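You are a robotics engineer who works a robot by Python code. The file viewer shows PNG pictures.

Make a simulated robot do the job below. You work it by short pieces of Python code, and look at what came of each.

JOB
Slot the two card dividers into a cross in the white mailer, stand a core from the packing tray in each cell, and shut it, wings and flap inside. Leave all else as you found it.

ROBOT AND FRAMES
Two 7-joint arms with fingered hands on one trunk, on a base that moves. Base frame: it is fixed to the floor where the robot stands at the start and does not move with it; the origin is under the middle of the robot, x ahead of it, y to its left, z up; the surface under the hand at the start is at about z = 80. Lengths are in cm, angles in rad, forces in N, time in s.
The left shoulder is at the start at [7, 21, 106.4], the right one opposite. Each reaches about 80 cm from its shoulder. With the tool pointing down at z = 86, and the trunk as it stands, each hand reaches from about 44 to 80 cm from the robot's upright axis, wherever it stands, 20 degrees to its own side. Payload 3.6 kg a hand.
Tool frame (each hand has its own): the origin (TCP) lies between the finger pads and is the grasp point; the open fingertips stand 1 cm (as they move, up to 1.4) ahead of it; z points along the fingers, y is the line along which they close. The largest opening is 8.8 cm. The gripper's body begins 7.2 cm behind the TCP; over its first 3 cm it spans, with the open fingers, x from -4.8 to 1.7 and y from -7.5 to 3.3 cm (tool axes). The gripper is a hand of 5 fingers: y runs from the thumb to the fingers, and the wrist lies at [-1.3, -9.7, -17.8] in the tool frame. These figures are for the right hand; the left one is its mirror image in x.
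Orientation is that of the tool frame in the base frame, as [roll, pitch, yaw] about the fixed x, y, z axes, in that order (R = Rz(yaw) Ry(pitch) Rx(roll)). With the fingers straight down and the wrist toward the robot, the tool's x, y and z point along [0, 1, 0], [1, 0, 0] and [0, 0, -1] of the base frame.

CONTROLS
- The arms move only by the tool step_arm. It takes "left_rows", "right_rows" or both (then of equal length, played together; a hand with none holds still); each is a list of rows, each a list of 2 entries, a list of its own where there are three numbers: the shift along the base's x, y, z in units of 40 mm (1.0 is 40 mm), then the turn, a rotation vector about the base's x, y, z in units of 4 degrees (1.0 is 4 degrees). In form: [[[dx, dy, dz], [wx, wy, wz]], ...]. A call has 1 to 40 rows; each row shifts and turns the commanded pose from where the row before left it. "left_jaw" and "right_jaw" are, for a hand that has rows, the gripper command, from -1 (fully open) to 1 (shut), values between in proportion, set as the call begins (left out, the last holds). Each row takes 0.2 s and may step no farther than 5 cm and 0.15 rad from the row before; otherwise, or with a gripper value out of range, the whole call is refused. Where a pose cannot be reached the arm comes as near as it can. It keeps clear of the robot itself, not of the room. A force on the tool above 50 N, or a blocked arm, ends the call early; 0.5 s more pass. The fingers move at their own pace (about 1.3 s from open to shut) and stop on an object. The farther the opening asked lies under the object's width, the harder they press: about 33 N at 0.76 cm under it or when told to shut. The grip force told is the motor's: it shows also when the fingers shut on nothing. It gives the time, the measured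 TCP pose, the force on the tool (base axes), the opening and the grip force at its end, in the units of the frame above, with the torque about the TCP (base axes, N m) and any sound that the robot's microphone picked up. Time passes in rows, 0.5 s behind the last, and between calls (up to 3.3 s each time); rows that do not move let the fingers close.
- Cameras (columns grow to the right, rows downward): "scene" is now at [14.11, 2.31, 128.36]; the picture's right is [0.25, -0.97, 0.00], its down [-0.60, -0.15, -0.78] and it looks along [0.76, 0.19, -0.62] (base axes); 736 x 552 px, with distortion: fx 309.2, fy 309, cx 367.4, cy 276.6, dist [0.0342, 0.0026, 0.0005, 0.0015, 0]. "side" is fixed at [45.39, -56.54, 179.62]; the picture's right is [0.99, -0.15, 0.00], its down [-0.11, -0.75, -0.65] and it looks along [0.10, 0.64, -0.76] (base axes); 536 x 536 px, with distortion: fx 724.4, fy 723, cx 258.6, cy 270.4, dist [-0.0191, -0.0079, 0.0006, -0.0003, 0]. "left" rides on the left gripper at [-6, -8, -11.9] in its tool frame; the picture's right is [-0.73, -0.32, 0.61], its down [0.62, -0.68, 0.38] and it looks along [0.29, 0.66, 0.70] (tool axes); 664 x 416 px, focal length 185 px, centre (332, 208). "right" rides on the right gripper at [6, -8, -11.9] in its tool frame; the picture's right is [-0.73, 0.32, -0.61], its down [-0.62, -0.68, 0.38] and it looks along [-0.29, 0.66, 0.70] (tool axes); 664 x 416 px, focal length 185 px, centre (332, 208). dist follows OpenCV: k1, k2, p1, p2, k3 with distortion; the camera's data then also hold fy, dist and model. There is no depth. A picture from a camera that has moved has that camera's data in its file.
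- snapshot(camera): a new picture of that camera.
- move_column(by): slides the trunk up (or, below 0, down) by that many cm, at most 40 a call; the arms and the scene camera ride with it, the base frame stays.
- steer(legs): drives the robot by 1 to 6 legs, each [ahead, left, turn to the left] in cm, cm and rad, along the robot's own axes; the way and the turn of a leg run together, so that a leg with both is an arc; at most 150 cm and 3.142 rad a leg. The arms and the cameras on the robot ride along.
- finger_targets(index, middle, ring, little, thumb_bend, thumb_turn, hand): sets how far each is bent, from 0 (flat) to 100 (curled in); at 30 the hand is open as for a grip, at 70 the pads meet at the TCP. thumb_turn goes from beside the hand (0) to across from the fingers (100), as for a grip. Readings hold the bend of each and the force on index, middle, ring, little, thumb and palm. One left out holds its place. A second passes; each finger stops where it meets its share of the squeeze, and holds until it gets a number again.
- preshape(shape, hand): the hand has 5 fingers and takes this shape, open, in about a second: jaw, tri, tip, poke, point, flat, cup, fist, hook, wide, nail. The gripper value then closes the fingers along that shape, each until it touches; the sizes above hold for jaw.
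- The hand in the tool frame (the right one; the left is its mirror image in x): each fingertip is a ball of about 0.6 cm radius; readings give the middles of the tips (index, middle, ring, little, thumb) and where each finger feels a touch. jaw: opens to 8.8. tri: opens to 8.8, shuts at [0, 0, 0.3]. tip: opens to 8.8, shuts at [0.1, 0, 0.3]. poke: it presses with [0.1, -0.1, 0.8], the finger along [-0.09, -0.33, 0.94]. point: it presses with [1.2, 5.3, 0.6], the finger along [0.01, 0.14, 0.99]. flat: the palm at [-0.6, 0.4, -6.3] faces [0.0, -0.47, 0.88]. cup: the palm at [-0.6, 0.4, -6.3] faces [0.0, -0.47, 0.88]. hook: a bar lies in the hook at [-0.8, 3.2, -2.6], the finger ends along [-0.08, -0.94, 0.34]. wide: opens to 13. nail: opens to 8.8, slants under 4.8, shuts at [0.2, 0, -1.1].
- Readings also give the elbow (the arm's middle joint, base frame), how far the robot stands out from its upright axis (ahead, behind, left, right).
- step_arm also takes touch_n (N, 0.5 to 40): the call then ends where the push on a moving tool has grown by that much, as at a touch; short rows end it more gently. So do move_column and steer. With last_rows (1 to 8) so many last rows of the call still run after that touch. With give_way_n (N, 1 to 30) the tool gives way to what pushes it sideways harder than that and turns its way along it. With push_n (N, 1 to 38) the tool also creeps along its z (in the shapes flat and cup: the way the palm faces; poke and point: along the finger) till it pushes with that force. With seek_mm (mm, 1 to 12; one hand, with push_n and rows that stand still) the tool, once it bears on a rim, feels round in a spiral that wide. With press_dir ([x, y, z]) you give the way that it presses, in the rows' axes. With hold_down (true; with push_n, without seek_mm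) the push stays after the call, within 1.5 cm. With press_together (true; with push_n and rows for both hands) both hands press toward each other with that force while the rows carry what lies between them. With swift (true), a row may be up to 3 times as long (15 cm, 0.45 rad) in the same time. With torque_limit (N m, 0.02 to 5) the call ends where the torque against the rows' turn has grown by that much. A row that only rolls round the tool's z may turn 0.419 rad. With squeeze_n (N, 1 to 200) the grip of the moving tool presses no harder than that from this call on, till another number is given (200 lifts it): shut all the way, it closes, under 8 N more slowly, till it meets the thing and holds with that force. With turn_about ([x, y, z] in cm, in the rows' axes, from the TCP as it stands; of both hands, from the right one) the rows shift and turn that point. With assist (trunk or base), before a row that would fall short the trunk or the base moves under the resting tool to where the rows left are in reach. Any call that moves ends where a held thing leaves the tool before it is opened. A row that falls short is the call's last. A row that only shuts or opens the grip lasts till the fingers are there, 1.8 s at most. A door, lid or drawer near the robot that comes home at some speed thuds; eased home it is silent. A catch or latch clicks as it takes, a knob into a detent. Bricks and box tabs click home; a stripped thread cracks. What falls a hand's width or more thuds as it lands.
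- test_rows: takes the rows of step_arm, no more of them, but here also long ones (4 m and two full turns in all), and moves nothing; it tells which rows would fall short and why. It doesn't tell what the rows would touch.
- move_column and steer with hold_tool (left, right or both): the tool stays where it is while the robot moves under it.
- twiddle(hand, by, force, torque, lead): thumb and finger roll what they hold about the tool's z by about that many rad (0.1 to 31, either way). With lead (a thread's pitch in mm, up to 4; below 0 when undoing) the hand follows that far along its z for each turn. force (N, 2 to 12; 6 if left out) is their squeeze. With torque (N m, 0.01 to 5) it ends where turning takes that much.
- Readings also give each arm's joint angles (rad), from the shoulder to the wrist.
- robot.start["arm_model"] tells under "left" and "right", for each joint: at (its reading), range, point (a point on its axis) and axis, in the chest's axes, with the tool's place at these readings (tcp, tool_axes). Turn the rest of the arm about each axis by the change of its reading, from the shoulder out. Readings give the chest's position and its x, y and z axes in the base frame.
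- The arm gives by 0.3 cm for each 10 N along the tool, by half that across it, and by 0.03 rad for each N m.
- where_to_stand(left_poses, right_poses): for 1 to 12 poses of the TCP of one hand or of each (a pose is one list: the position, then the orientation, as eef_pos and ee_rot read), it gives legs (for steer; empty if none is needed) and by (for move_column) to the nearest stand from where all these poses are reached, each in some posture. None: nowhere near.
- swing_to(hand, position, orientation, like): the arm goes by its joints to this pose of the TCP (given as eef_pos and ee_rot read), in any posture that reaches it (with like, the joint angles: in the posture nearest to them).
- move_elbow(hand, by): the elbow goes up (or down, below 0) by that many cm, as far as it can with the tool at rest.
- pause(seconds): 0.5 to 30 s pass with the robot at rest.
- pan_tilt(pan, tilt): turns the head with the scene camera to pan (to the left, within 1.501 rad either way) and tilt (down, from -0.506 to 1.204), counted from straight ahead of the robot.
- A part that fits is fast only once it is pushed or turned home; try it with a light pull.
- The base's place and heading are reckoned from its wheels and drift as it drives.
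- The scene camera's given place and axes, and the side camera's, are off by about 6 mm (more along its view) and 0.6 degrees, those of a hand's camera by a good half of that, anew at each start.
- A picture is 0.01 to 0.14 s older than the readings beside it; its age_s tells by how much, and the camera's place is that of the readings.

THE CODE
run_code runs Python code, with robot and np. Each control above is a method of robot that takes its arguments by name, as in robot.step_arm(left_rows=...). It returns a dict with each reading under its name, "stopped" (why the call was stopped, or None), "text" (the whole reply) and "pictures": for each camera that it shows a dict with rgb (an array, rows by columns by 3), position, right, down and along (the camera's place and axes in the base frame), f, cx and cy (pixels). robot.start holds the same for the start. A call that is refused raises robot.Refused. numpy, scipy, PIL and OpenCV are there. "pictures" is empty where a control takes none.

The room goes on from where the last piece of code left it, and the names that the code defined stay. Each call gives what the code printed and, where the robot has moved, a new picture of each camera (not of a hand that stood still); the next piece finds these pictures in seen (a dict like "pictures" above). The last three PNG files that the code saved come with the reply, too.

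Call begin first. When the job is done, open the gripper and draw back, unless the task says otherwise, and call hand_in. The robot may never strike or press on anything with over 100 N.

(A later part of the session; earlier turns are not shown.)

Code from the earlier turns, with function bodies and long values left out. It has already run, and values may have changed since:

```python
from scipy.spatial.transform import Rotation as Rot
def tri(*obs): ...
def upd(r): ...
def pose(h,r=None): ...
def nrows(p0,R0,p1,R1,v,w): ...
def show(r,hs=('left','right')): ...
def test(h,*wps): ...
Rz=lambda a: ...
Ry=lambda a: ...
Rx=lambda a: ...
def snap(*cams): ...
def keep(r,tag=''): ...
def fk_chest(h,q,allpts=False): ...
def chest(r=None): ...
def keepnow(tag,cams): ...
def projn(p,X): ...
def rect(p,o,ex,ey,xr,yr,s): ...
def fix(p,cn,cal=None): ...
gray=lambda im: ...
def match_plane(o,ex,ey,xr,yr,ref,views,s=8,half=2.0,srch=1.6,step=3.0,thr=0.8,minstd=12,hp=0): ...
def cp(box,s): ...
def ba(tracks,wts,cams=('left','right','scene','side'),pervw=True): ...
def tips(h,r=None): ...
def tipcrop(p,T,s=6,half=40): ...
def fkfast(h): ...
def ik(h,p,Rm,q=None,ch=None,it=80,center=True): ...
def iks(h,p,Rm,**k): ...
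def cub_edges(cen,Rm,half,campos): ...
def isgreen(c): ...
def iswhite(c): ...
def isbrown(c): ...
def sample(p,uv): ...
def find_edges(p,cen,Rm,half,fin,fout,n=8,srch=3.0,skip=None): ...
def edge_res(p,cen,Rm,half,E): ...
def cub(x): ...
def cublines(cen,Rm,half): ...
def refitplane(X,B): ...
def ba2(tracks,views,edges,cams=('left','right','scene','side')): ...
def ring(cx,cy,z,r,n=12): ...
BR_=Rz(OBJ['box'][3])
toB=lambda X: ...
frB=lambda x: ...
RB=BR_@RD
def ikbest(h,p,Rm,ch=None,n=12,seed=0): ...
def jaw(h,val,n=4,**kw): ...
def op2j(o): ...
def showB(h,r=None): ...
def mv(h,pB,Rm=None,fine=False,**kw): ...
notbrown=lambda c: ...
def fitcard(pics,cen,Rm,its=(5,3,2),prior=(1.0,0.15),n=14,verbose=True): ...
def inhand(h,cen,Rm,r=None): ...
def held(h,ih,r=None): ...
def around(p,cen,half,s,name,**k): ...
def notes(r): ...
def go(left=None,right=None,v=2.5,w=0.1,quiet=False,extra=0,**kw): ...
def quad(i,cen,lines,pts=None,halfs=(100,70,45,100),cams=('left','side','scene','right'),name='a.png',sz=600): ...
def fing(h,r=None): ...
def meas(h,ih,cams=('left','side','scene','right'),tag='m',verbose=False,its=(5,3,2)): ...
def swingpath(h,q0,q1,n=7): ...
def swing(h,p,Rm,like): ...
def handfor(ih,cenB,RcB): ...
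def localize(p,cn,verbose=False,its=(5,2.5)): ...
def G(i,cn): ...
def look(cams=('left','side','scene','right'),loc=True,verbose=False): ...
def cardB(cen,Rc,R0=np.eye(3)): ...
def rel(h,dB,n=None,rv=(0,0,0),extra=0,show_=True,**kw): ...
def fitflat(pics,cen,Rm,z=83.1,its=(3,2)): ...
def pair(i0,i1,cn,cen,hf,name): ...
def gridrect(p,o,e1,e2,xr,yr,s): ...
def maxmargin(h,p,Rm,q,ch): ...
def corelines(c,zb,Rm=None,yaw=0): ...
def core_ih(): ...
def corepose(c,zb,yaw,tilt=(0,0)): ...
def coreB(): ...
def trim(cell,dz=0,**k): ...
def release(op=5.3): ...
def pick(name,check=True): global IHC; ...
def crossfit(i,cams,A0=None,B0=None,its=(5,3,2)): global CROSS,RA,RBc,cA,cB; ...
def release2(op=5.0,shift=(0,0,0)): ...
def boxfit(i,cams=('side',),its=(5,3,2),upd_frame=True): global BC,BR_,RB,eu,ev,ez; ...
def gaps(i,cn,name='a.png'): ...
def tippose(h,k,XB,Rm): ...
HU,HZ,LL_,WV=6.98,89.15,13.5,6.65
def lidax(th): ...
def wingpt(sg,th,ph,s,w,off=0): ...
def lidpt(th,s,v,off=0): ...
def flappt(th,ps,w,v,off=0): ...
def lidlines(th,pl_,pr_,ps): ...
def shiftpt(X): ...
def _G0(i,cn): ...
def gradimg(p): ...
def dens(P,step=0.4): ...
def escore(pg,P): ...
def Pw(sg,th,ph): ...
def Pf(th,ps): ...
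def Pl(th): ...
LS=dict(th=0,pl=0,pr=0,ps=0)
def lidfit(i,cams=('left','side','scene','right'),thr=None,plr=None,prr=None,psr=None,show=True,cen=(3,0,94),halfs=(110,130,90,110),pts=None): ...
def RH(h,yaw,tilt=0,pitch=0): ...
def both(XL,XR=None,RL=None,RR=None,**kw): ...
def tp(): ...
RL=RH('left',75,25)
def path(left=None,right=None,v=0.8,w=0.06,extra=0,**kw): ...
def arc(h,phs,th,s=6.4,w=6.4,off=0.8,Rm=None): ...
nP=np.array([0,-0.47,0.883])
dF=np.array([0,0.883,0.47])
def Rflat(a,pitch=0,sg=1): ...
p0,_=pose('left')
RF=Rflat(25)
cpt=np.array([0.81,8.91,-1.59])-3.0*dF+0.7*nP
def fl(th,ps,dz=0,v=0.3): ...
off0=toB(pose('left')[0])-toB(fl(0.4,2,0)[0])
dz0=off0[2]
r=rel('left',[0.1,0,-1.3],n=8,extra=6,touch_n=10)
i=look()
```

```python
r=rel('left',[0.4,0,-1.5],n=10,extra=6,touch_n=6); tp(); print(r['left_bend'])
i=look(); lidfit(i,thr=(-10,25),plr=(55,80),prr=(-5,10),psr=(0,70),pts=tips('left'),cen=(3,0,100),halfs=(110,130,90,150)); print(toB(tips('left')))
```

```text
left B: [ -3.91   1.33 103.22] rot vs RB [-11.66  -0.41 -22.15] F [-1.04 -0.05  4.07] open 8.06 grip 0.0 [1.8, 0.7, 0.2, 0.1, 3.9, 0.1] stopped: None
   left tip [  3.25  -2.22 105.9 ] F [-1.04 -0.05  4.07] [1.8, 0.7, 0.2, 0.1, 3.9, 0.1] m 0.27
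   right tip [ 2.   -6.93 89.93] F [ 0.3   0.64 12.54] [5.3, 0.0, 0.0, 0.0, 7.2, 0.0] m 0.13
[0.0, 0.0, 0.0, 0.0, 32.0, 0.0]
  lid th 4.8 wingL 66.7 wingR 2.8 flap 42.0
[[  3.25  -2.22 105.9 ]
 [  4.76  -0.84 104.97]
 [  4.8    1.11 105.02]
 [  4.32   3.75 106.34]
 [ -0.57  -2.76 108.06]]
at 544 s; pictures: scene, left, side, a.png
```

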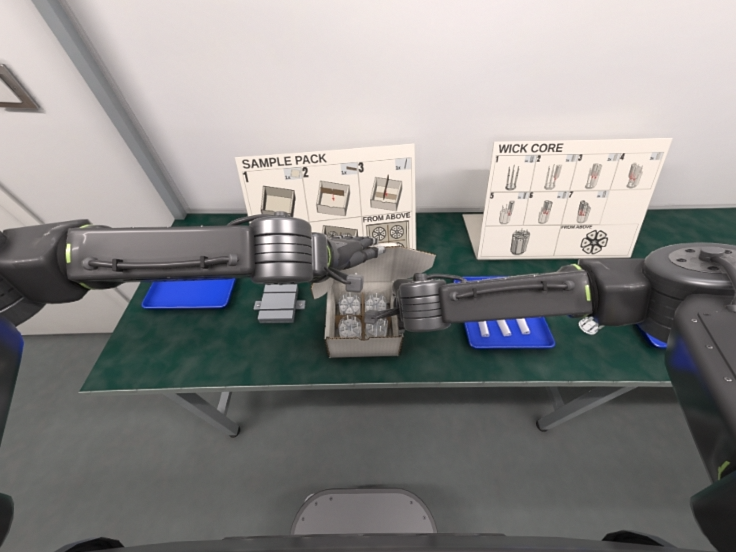

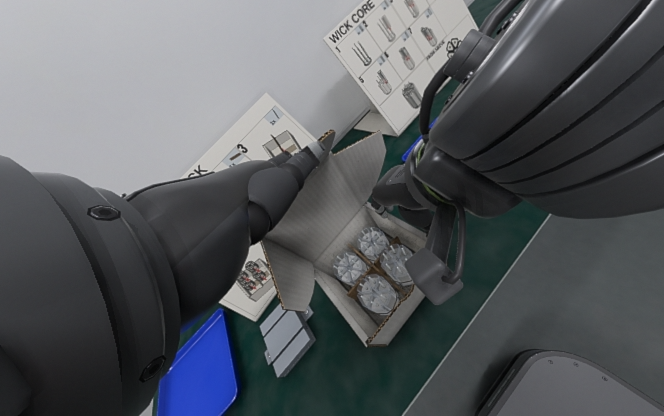

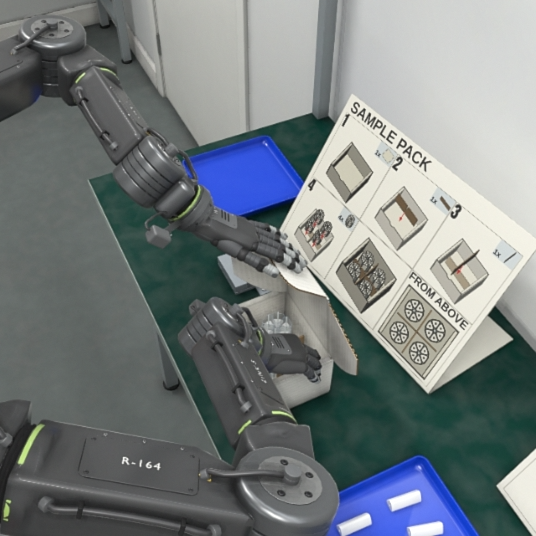

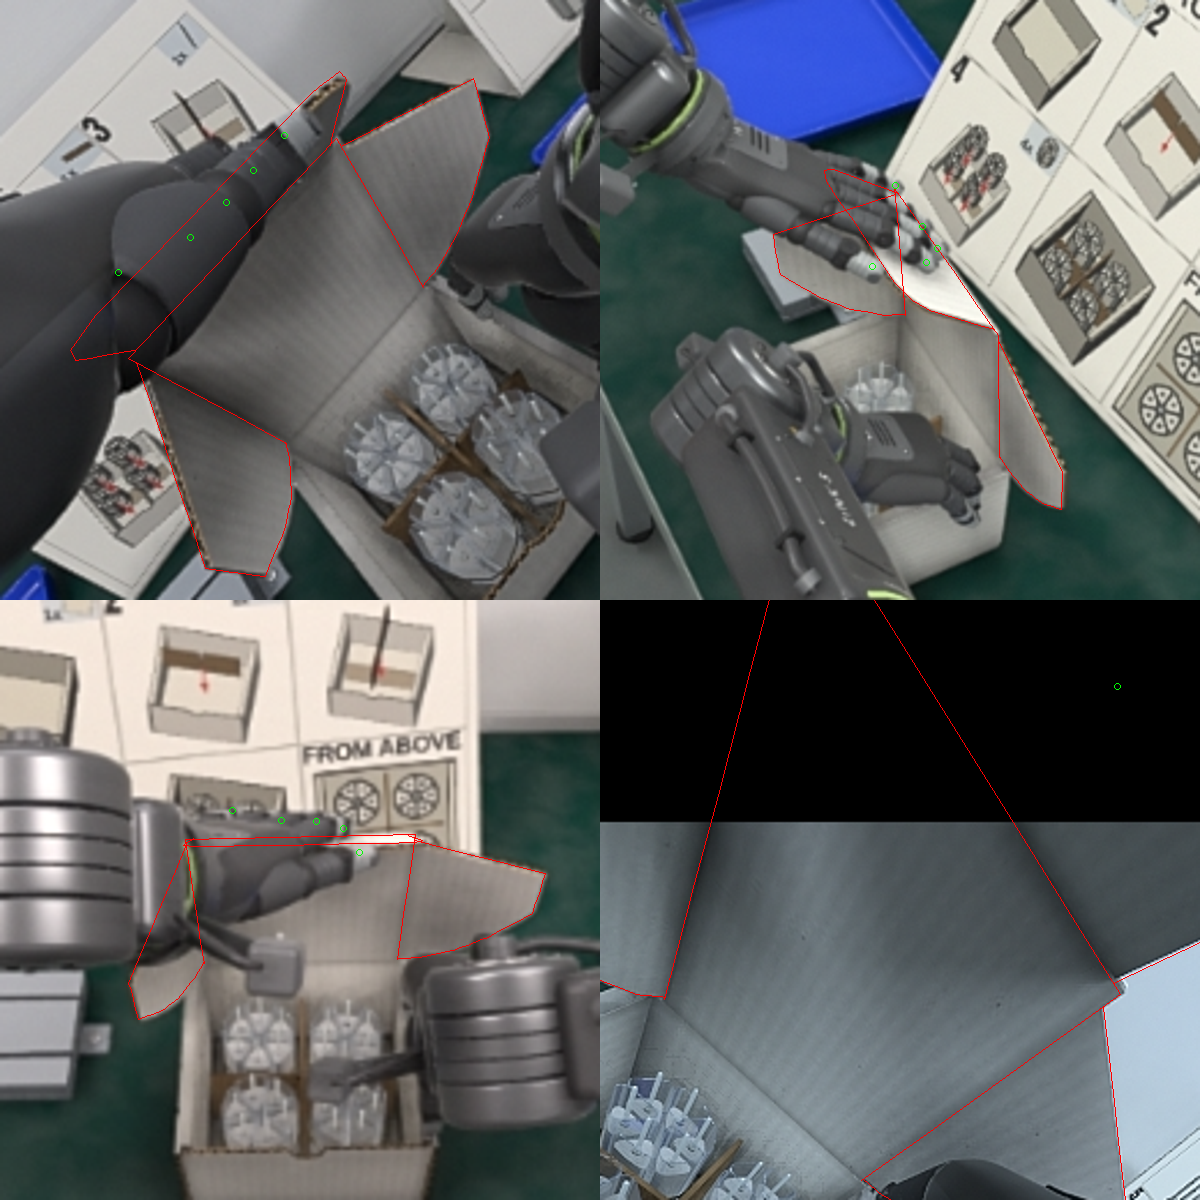

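```python
def about(h,cB,deg,axis=(0,-1,0),d=(0,0,0),base=None):
    p,Rm=base or pose(h); c=frB(cB); Q=Rot.from_rotvec(np.radians(deg)*(BR_@np.array(axis,float))).as_matrix()
    return c+Q@(p-c)+BR_@np.array(d,float),Q@Rm
cr=lidpt(LS['th'],LL_,0)
W=[about('left',cr,a) for a in (5,10,15,20)]
t=test('left',*W)
camL=lambda P:toB(P[0]+P[1]@[-6,-8,-11.9]); print('left cam',camL(pose('left')),camL(W[-1]),'right cam',toB(pose('right')[0]+pose('right')[1]@[6,-8,-11.9]))
if 'every row' in t['text']:
    r=path(left=W,v=0.6,w=0.035,extra=6,touch_n=6)
    i=look(); lidfit(i,thr=(-10,25),plr=(55,80),prr=(-5,10),psr=(30,90),pts=tips('left'),cen=(3,0,100),halfs=(110,130,90,150)); print(toB(tips('left')))
```

```text
every row is in reach
left fingertips at the last pose, as now bent (base frame): [[58.5, 5.8, 104.8], [59.7, 7.6, 104.4], [59.1, 9.5, 104.4], [57.4, 11.7, 105.5], [54.5, 3.9, 105.4]]
left cam [-13.2    1.24 115.69] [-16.52   1.24 108.39] right cam [ -9.77  -1.14 102.15]
   left tip [  2.16  -2.24 104.81] F [-0.9  -0.51  2.67] [0.2, 0.0, 0.0, 1.8, 1.5, 0.1] m 0.20
   right tip [ 2.01 -6.92 89.92] F [ 0.07  0.62 12.65] [5.6, 0.0, 0.1, 0.0, 7.2, 0.0] m 0.13
  lid th 3.6 wingL 68.0 wingR 3.2 flap 66.5
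[[  2.16  -2.24 104.81]
 [  3.88  -0.86 104.51]
 [  3.89   1.09 104.58]
 [  2.68   3.72 104.64]
 [ -2.12  -2.72 105.52]]
at 548 s; pictures: scene, left, side, a.png
```

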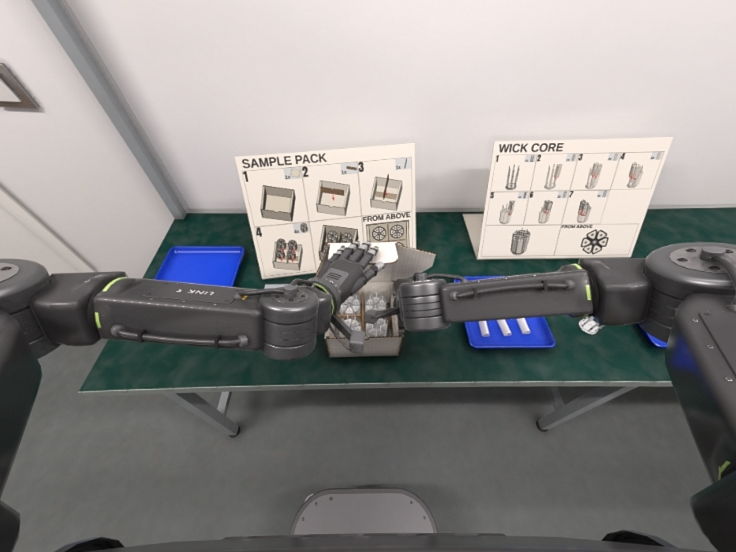

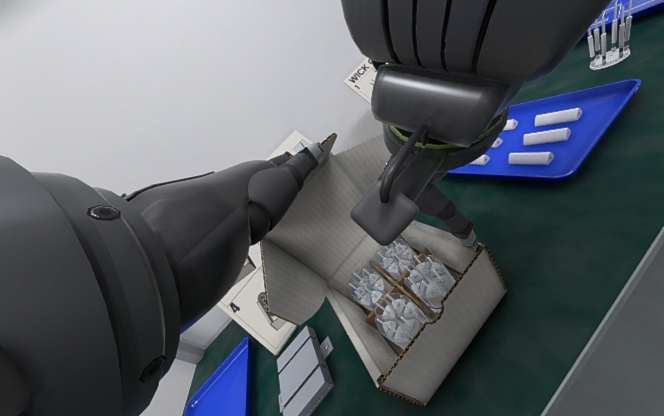

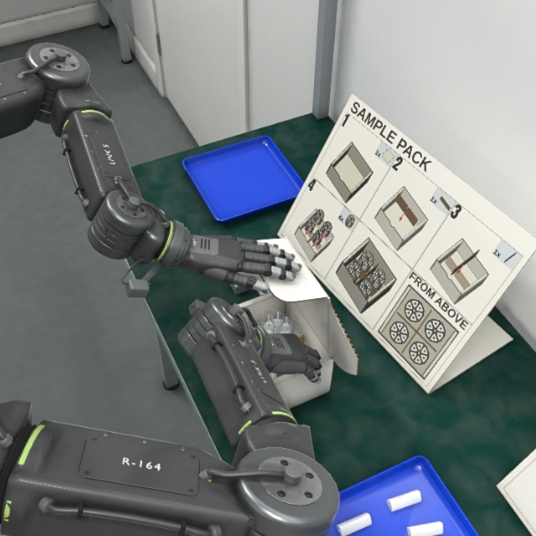

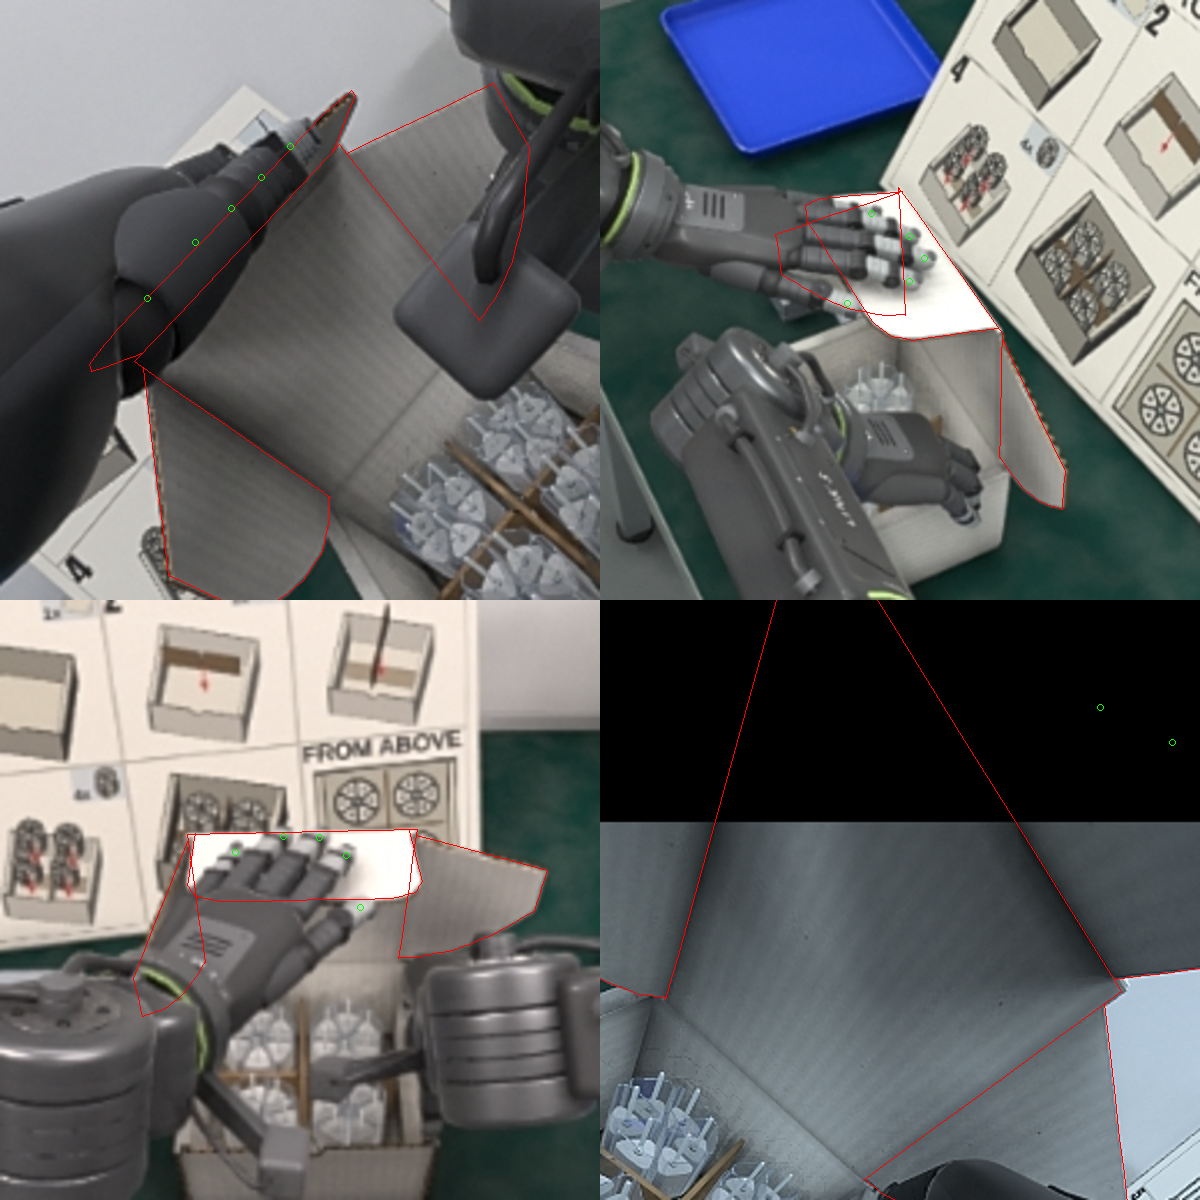

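```python
cr=lidpt(3.6,LL_,0)
W=[about('left',cr,a,d=(0,0.03*a,0)) for a in (5,10,15,20,25,31)]
t=test('left',*W); print([camL(w_) for w_ in W[::2]],camL(W[-1]))
if 'every row' in t['text']:
    r=path(left=W,v=0.6,w=0.035,extra=6,touch_n=4)
    i=look(); lidfit(i,thr=(-10,25),plr=(55,80),prr=(-5,10),psr=(60,120),pts=tips('left'),cen=(3,0,100),halfs=(110,130,90,150)); print(toB(tips('left')))
```

```text
every row is in reach
left fingertips at the last pose, as now bent (base frame): [[57.7, 6.5, 102.4], [58.8, 8.3, 102.9], [58.2, 10.2, 103.0], [56.5, 12.3, 102.5], [53.9, 4.8, 100.7]]
[array([-17.08,   1.26, 106.5 ]), array([-17.4 ,   1.56, 102.41]), array([-17.01,   1.86,  98.32])] [-16.43   2.04  95.93]
   left tip [  1.78  -1.43 102.39] F [-0.69 -1.21  2.23] [2.2, 0.1, 0.1, 0.1, 0.5, 0.0] m 0.21
   right tip [ 2.01 -6.94 89.92] F [ 0.25  0.62 12.64] [5.6, 0.0, 0.0, 0.0, 7.1, 0.0] m 0.13
  lid th 3.6 wingL 68.2 wingR 2.2 flap 99.0
[[  1.78  -1.43 102.39]
 [  3.41  -0.05 103.03]
 [  3.38   1.9  103.1 ]
 [  2.32   4.51 102.69]
 [ -2.25  -1.91 100.79]]
at 553 s; pictures: scene, left, side, a.png
```

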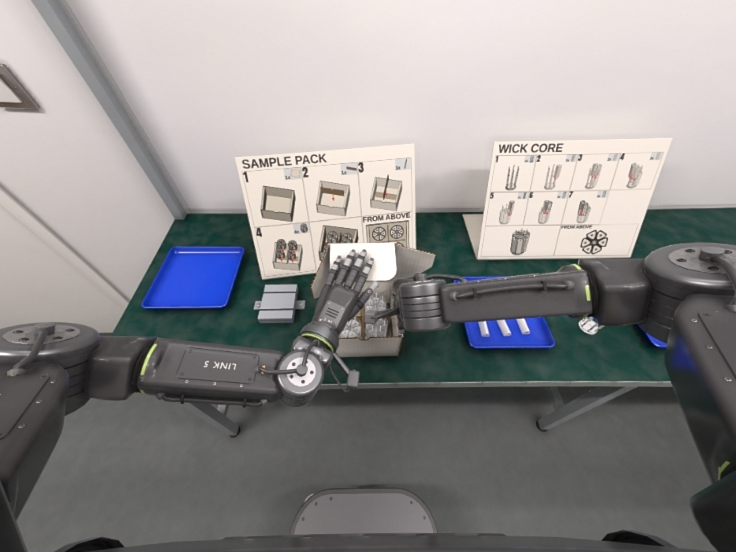

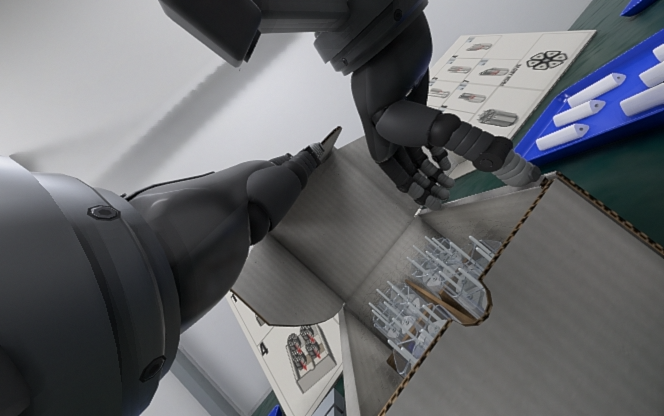

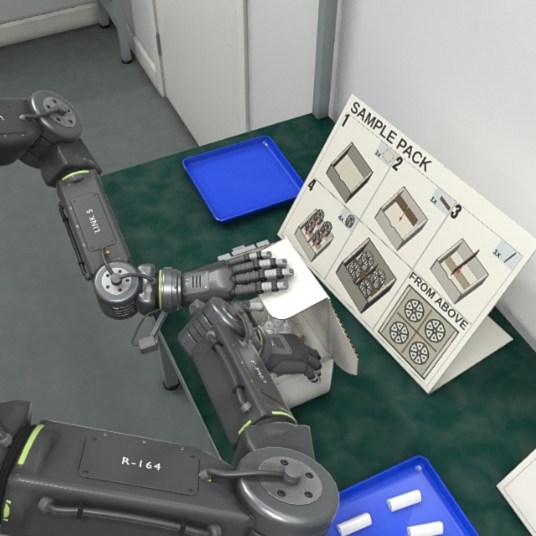

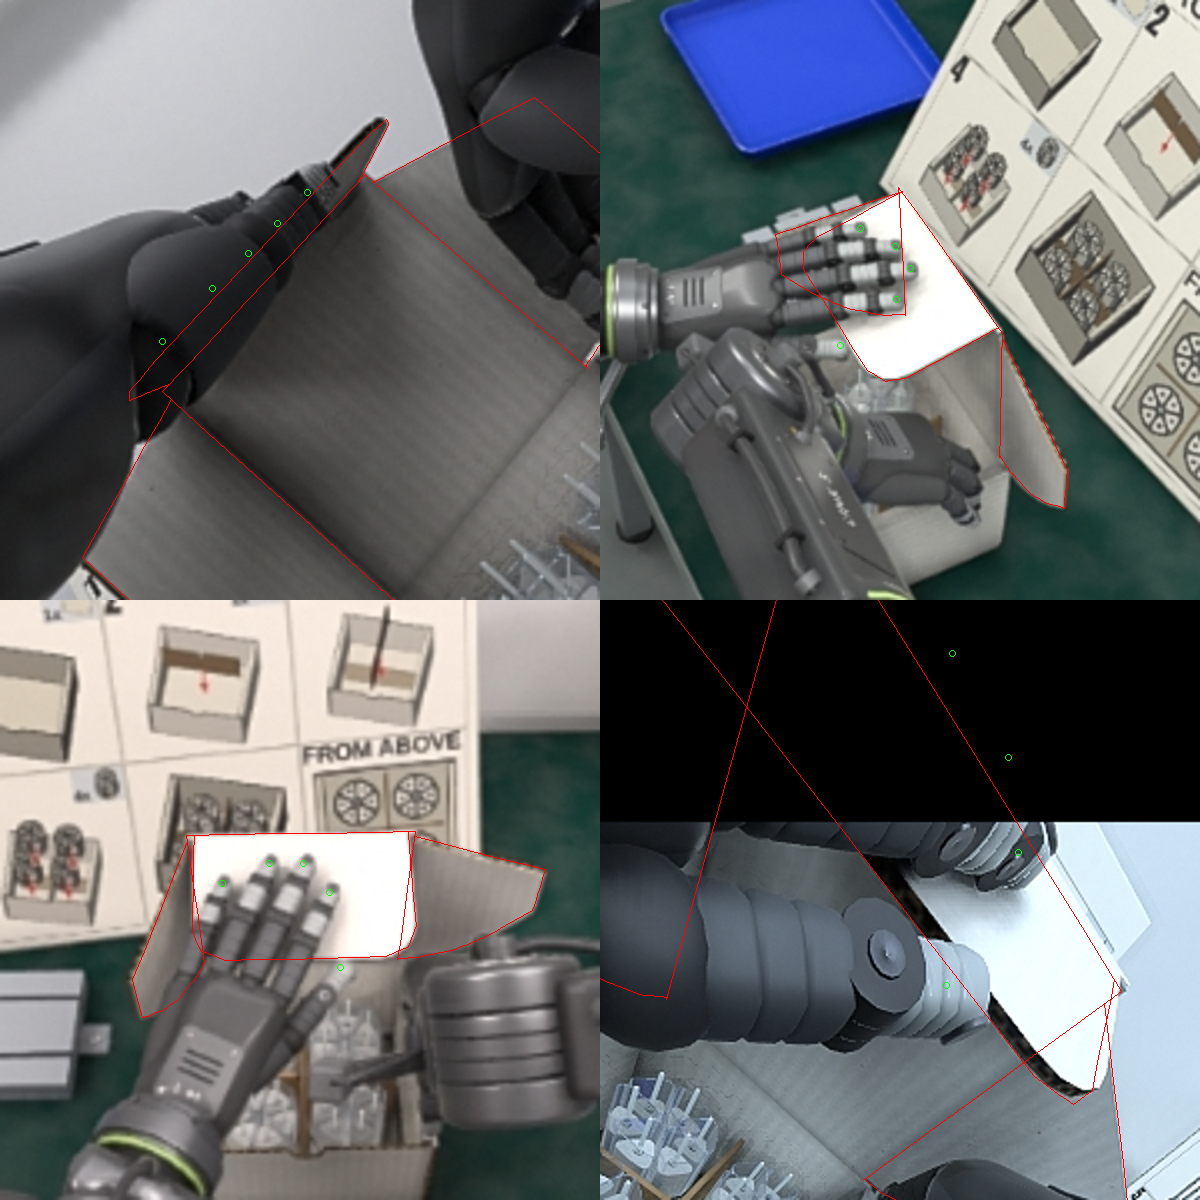

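```python
W=[about('left',cr,-a,d=(-0.012*a,-0.02*a,0.01*a)) for a in (8,16,24,32,40,48)]
r=path(left=W,v=1.0,w=0.06,extra=2)
r=rel('left',[-3,5,4],n=5)
r=upd(robot.pause(seconds=1.5))
i=look(); lidfit(i,thr=(-10,25),plr=(55,80),prr=(-5,10),psr=(40,110),pts=tips('left'),cen=(3,0,100),halfs=(110,130,90,150)); boxfit(i,upd_frame=False)
```

```text
left tip [  2.57  -2.19 105.93] F [-0.04  0.59 -0.53] [0.0, 0.1, 0.1, 0.1, 0.0, 0.1] m 0.22
   right tip [ 2.06 -6.96 89.88] F [ 0.82  0.66 12.76] [5.2, 0.1, 0.0, 0.0, 8.0, 0.0] m 0.13
left B: [ -7.57   6.25 107.13] rot vs RB [-10.75  -2.93 -22.11] F [0.88 0.14 1.1 ] open 8.06 grip 0.0 [0.0, 0.0, 0.0, 0.0, 0.0, 0.0] stopped: None
  lid th 2.0 wingL 67.0 wingR 1.8 flap 66.2
  box n [30] med 0.05 moved (B0 axes) [0.12 0.21] yaw 0.83
at 561 s; pictures: scene, left, side, a.png
```

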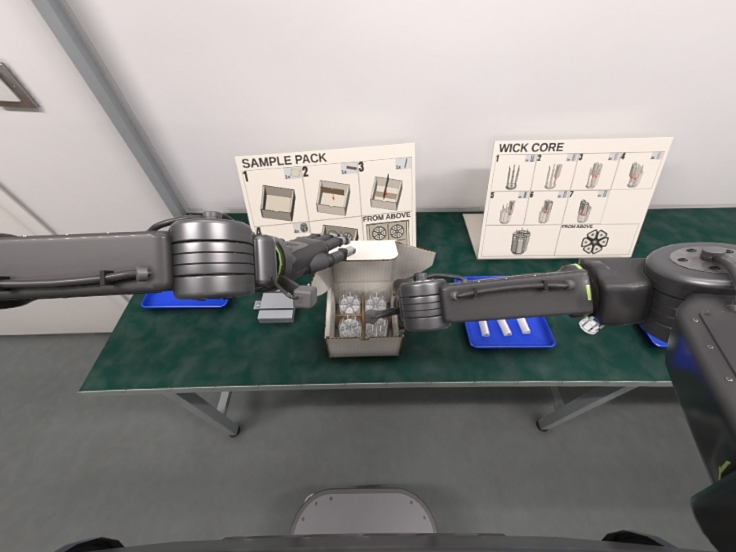

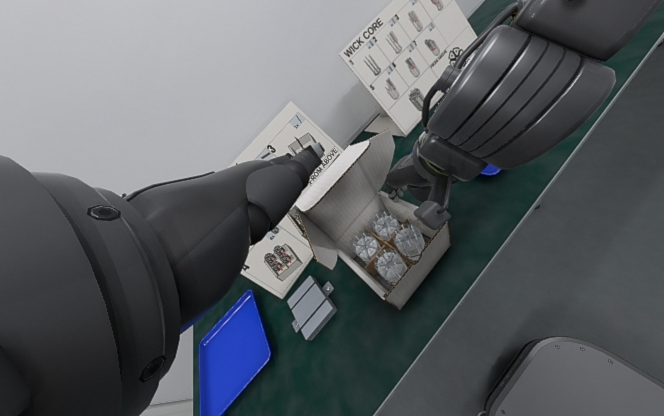

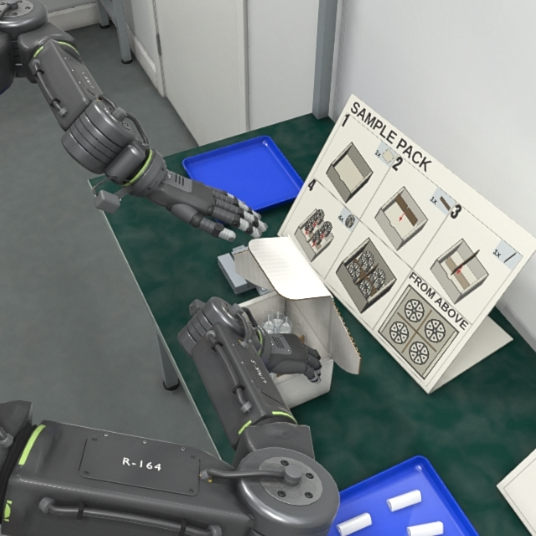

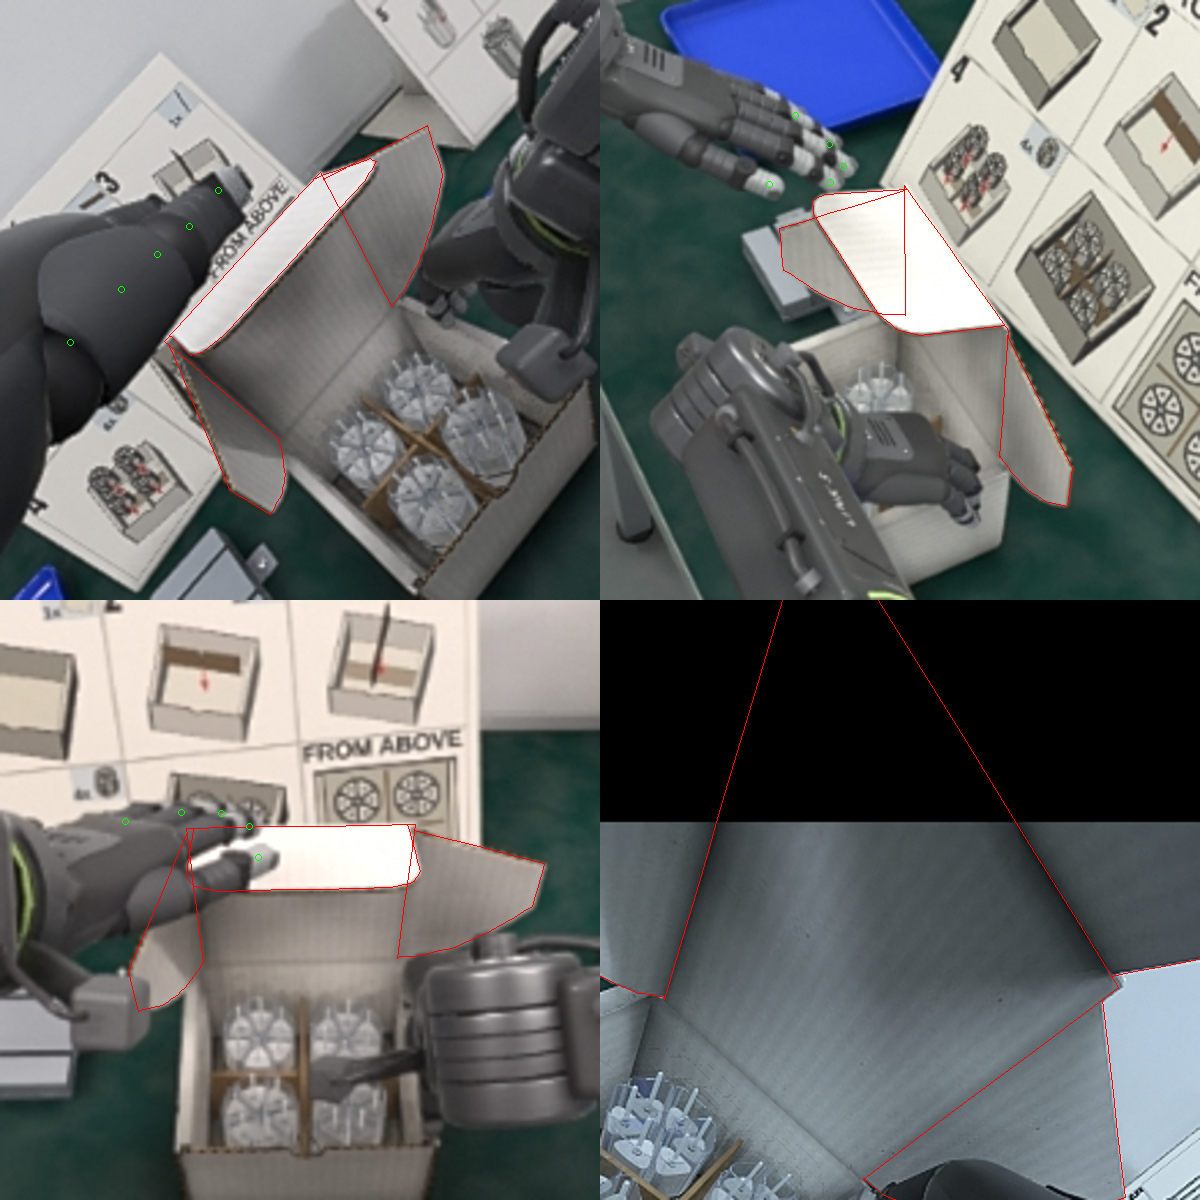

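```python
r=mv('left',[-16,16,104],RH('left',70,0,-15)); notes(r)
r=rel('right',[0,0,2.0],n=5)
r=mv('right',[-4,-17,95],RB); notes(r)
r=mv('right',[-3,-26,98],RH('right',60,10)); notes(r)
r=upd(robot.preshape(shape='point',hand='right'))
r=upd(robot.preshape(shape='tip',hand='left'))
r=jaw('left',-1,n=6)
print(r['left_fingertips'],r['right_fingertips'])
i=look(loc=False); boxfit(i)
RHL=RH('left',90,0,-20)
for X in ([-7,2.5,93],[-7,2.5,90.2]): iks('left',frB(X),RHL)
test('left',(frB([-11,6,98]),RHL),(frB([-7,2.5,93]),RHL),(frB([-7,2.5,90.2]),RHL))
i=look(); lidfit(i,thr=(-10,25),plr=(55,80),prr=(-5,10),psr=(40,110),cen=(0,0,93),halfs=(110,130,90,150))
```

```text
! left off by 9.49 cm 0.640 rad [ 1.44  1.03 -1.54  2.52  0.85 -1.07  1.04]
left B: [ -9.92   9.06 106.23] rot vs RB [ -5.1   -5.59 -36.47] F [-0.81  0.77  0.1 ] open 8.06 grip 0.0 [0.1, 0.1, 0.1, 0.0, 0.0, 0.1] stopped: None
    ['left hand out of reach, approached as far as the arm can: row 4 (row 4: joint 4 at its end (1 is at the shoulder); short by 1.5 cm and 0.087 rad)']
   NOTE ['left hand out of reach, approached as far as the arm can: row 4 (row 4: joint 4 at its end (1 is at the shoulder); short by 1.5 cm and 0.087 rad)']
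right B: [-1.96 -7.4  91.7 ] rot vs RB [-0.06  0.03 -1.35] F [-0.26  0.5   0.1 ] open 7.00 grip 0.0 [0.1, 0.0, 0.0, 0.1, 0.0, 0.0] stopped: None
right B: [ -3.98 -17.01  95.22] rot vs RB [ 0.11 -0.15  0.02] F [ 0.42 -0.66  0.1 ] open 7.00 grip 0.1 [0.1, 0.1, 0.0, 0.1, 0.0, 0.0] stopped: None
right B: [ -3.   -26.02  97.87] rot vs RB [ 4.85 -8.88 59.88] F [ 0.16 -0.15  0.5 ] open 7.00 grip 0.0 [0.0, 0.0, 0.0, 0.0, 0.1, 0.0] stopped: None
[[-0.01, 4.96, 0.21], [0.67, -0.24, -3.94], [2.08, -0.65, -4.59], [3.06, -0.72, -5.19], [0.01, -4.96, 0.11]] [[1.22, 5.24, 0.09], [-0.75, -0.57, -4.84], [-2.18, -0.77, -5.17], [-3.12, -0.82, -5.64], [1.47, 2.64, -2.34]]
  box n [74] med 0.06 moved (B0 axes) [0.14 0.21] yaw 0.71
left [48.23  7.55 93.  ] err 0.00 0.000 margin 0.41 q [ 1.3   0.73 -1.79  2.1   0.84 -0.67 -0.03] elbow [ 27.13  40.07 118.  ] wrist [ 40.68  15.35 110.15]
left [48.23  7.55 90.2 ] err 0.00 0.000 margin 0.47 q [ 1.23  0.71 -1.8   2.05  0.78 -0.63 -0.03] elbow [ 26.97  39.61 116.28] wrist [ 40.68  15.35 107.35]
every row is in reach
left fingertips at the last pose, as now bent (base frame): [[49.7, 2.8, 90.1], [47.4, 7.6, 94.2], [48.4, 8.2, 95.4], [49.0, 8.5, 96.3], [46.7, 12.3, 90.2]]
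  lid th 1.6 wingL 68.8 wingR 2.8 flap 66.8
at 572 s; pictures: scene, right, left, side, a.png
```

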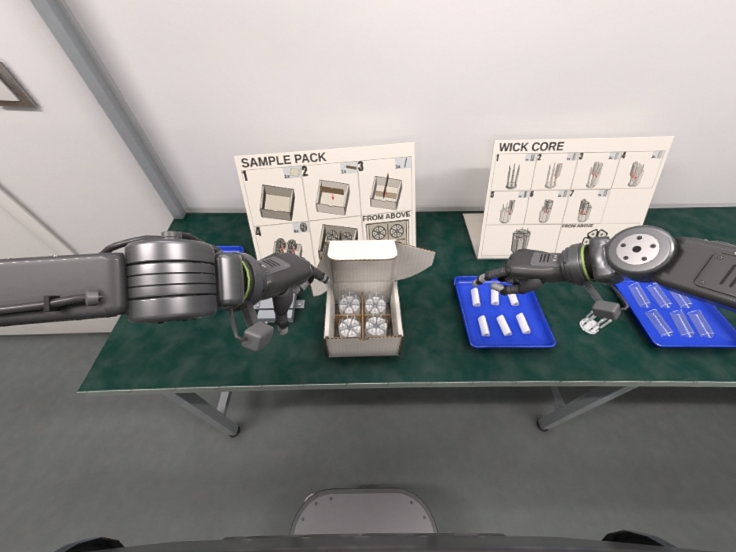

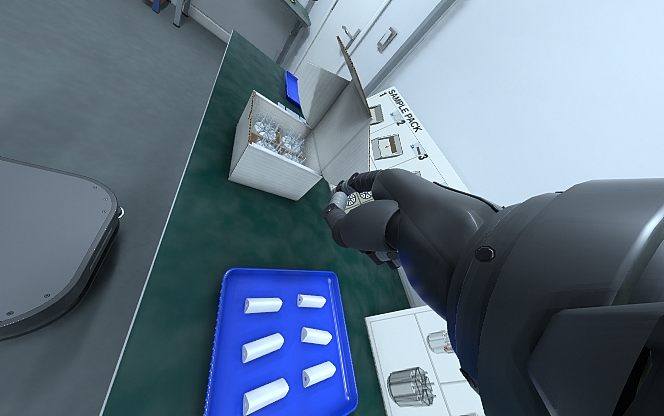

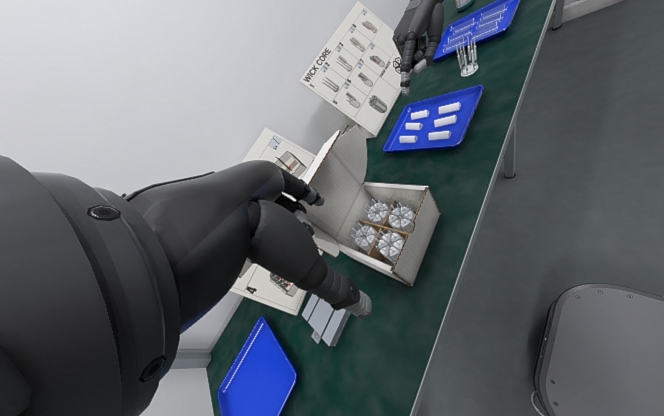

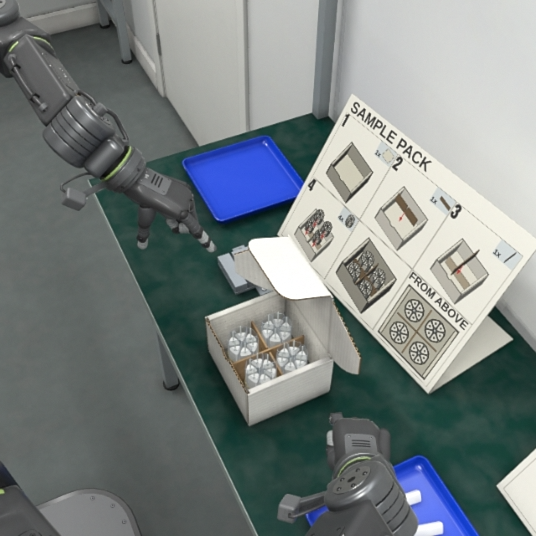

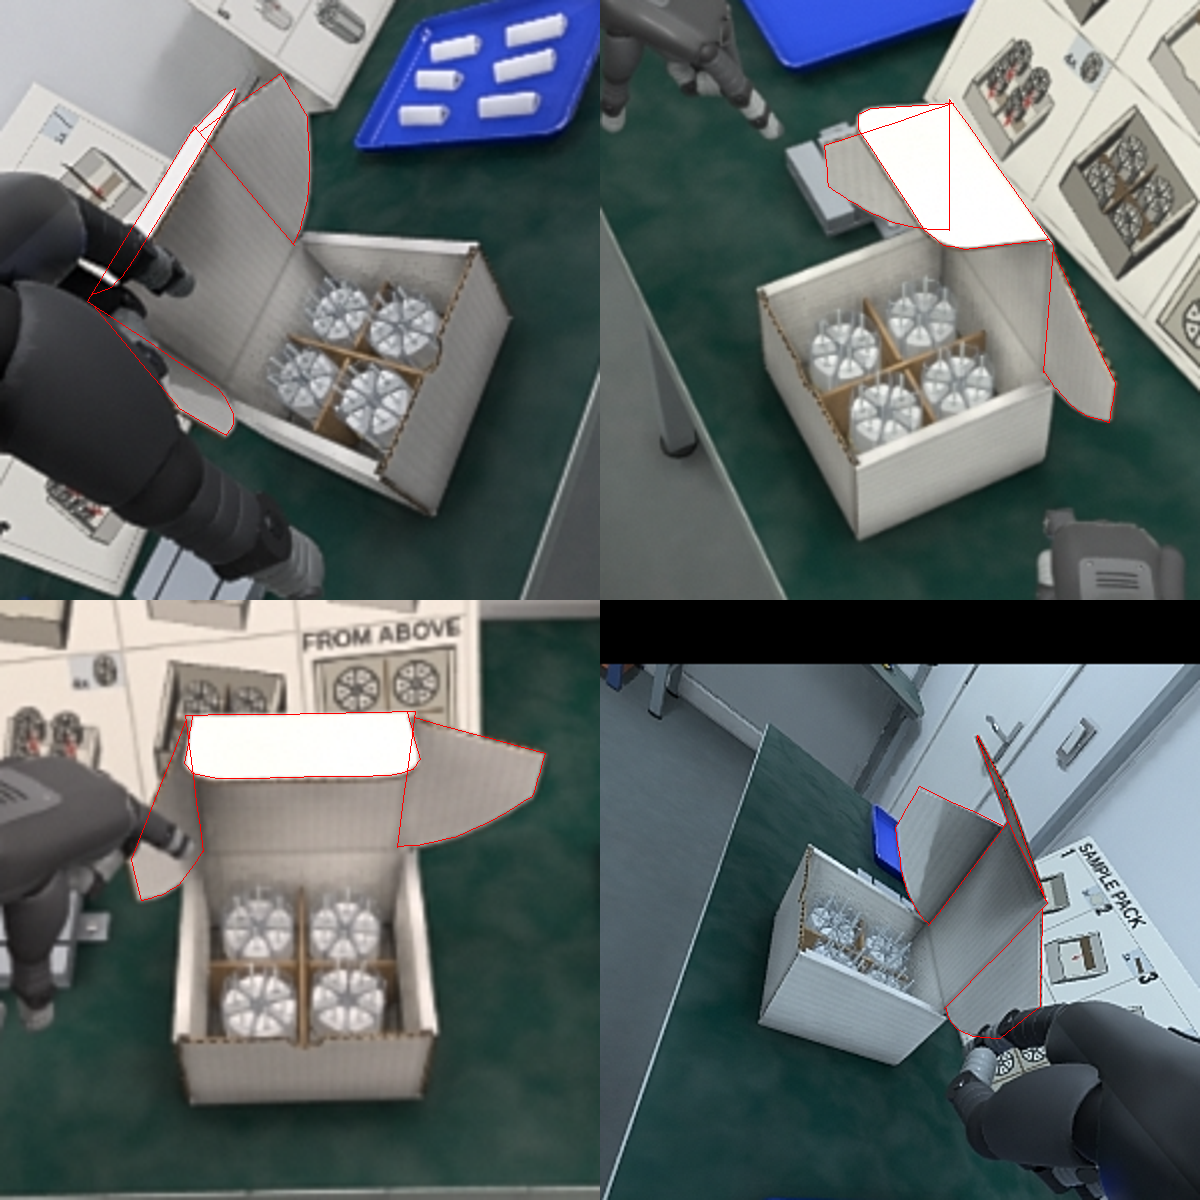

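```python
RHL=RH('left',92.3,0,-20)
r=mv('left',[-10,6,98],RHL); notes(r)
if not r['off']:
    p,_=tippose('left',0,[-7.0,-2.55,91.0],RHL)
    r=mv('left',toB(p)+[0,0,1.5],RHL,v=1.5)
    r=mv('left',toB(p),RHL,v=0.7,fine=True,touch_n=2); notes(r)
print(toB(tips('left')),r['left_joint angles'])
i=look(verbose=True)
L=[(frB([-7.0,-7.8,89.3]),frB([-7.0,7.8,89.3])),(frB([-7.1,7.39,89.3]),frB([7,7.39,89.3]))]
quad(i,frB([-7,2.5,90]),L,pts=tips('left')[[0,4]],halfs=(110,60,45,70))
```

```text
left B: [-10.25   6.07  98.16] rot vs RB [ 16.08 -15.96 -91.48] F [-0.01  0.32 -0.1 ] open 8.34 grip 0.0 [0.0, 0.1, 0.0, 0.1, 0.0, 0.1] stopped: None
left B: [-6.72  2.28 92.66] rot vs RB [ 15.95 -15.25 -91.09] F [-0.01  0.63 -0.5 ] open 8.34 grip 0.0 [0.0, 0.0, 0.0, 0.0, 0.0, 0.0] stopped: None
left B: [-6.8   2.53 91.44] rot vs RB [ 16.18 -15.67 -91.34] F [-0.21  0.18 -0.14] open 8.34 grip 0.0 [0.0, 0.0, 0.0, 0.1, 0.0, 0.1] stopped: None
[[-6.94 -2.43 91.18]
 [-7.53  2.75 95.37]
 [-6.41  3.1  96.47]
 [-5.7   3.13 97.38]
 [-6.56  7.48 91.4 ]] [1.333, 0.703, -1.871, 2.066, 0.833, -0.609, -0.04]
   loc left 51 [-0.16 -0.06 -0.02] [0.13 0.02 0.02] med 0.18039312030995072
   loc side 51 [ 0.  0. -0.] [-0.  0.  0.] med 0.06741123641430191
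   loc scene 30 [ 0.  0. -0.] [-0.01  0.01 -0.01] med 0.061322627630952004
   loc right 60 [ 0.04  0.13 -0.05] [-0.11 -0.08 -0.06] med 0.06961553359114503
at 578 s; pictures: scene, left, side, a.png
```

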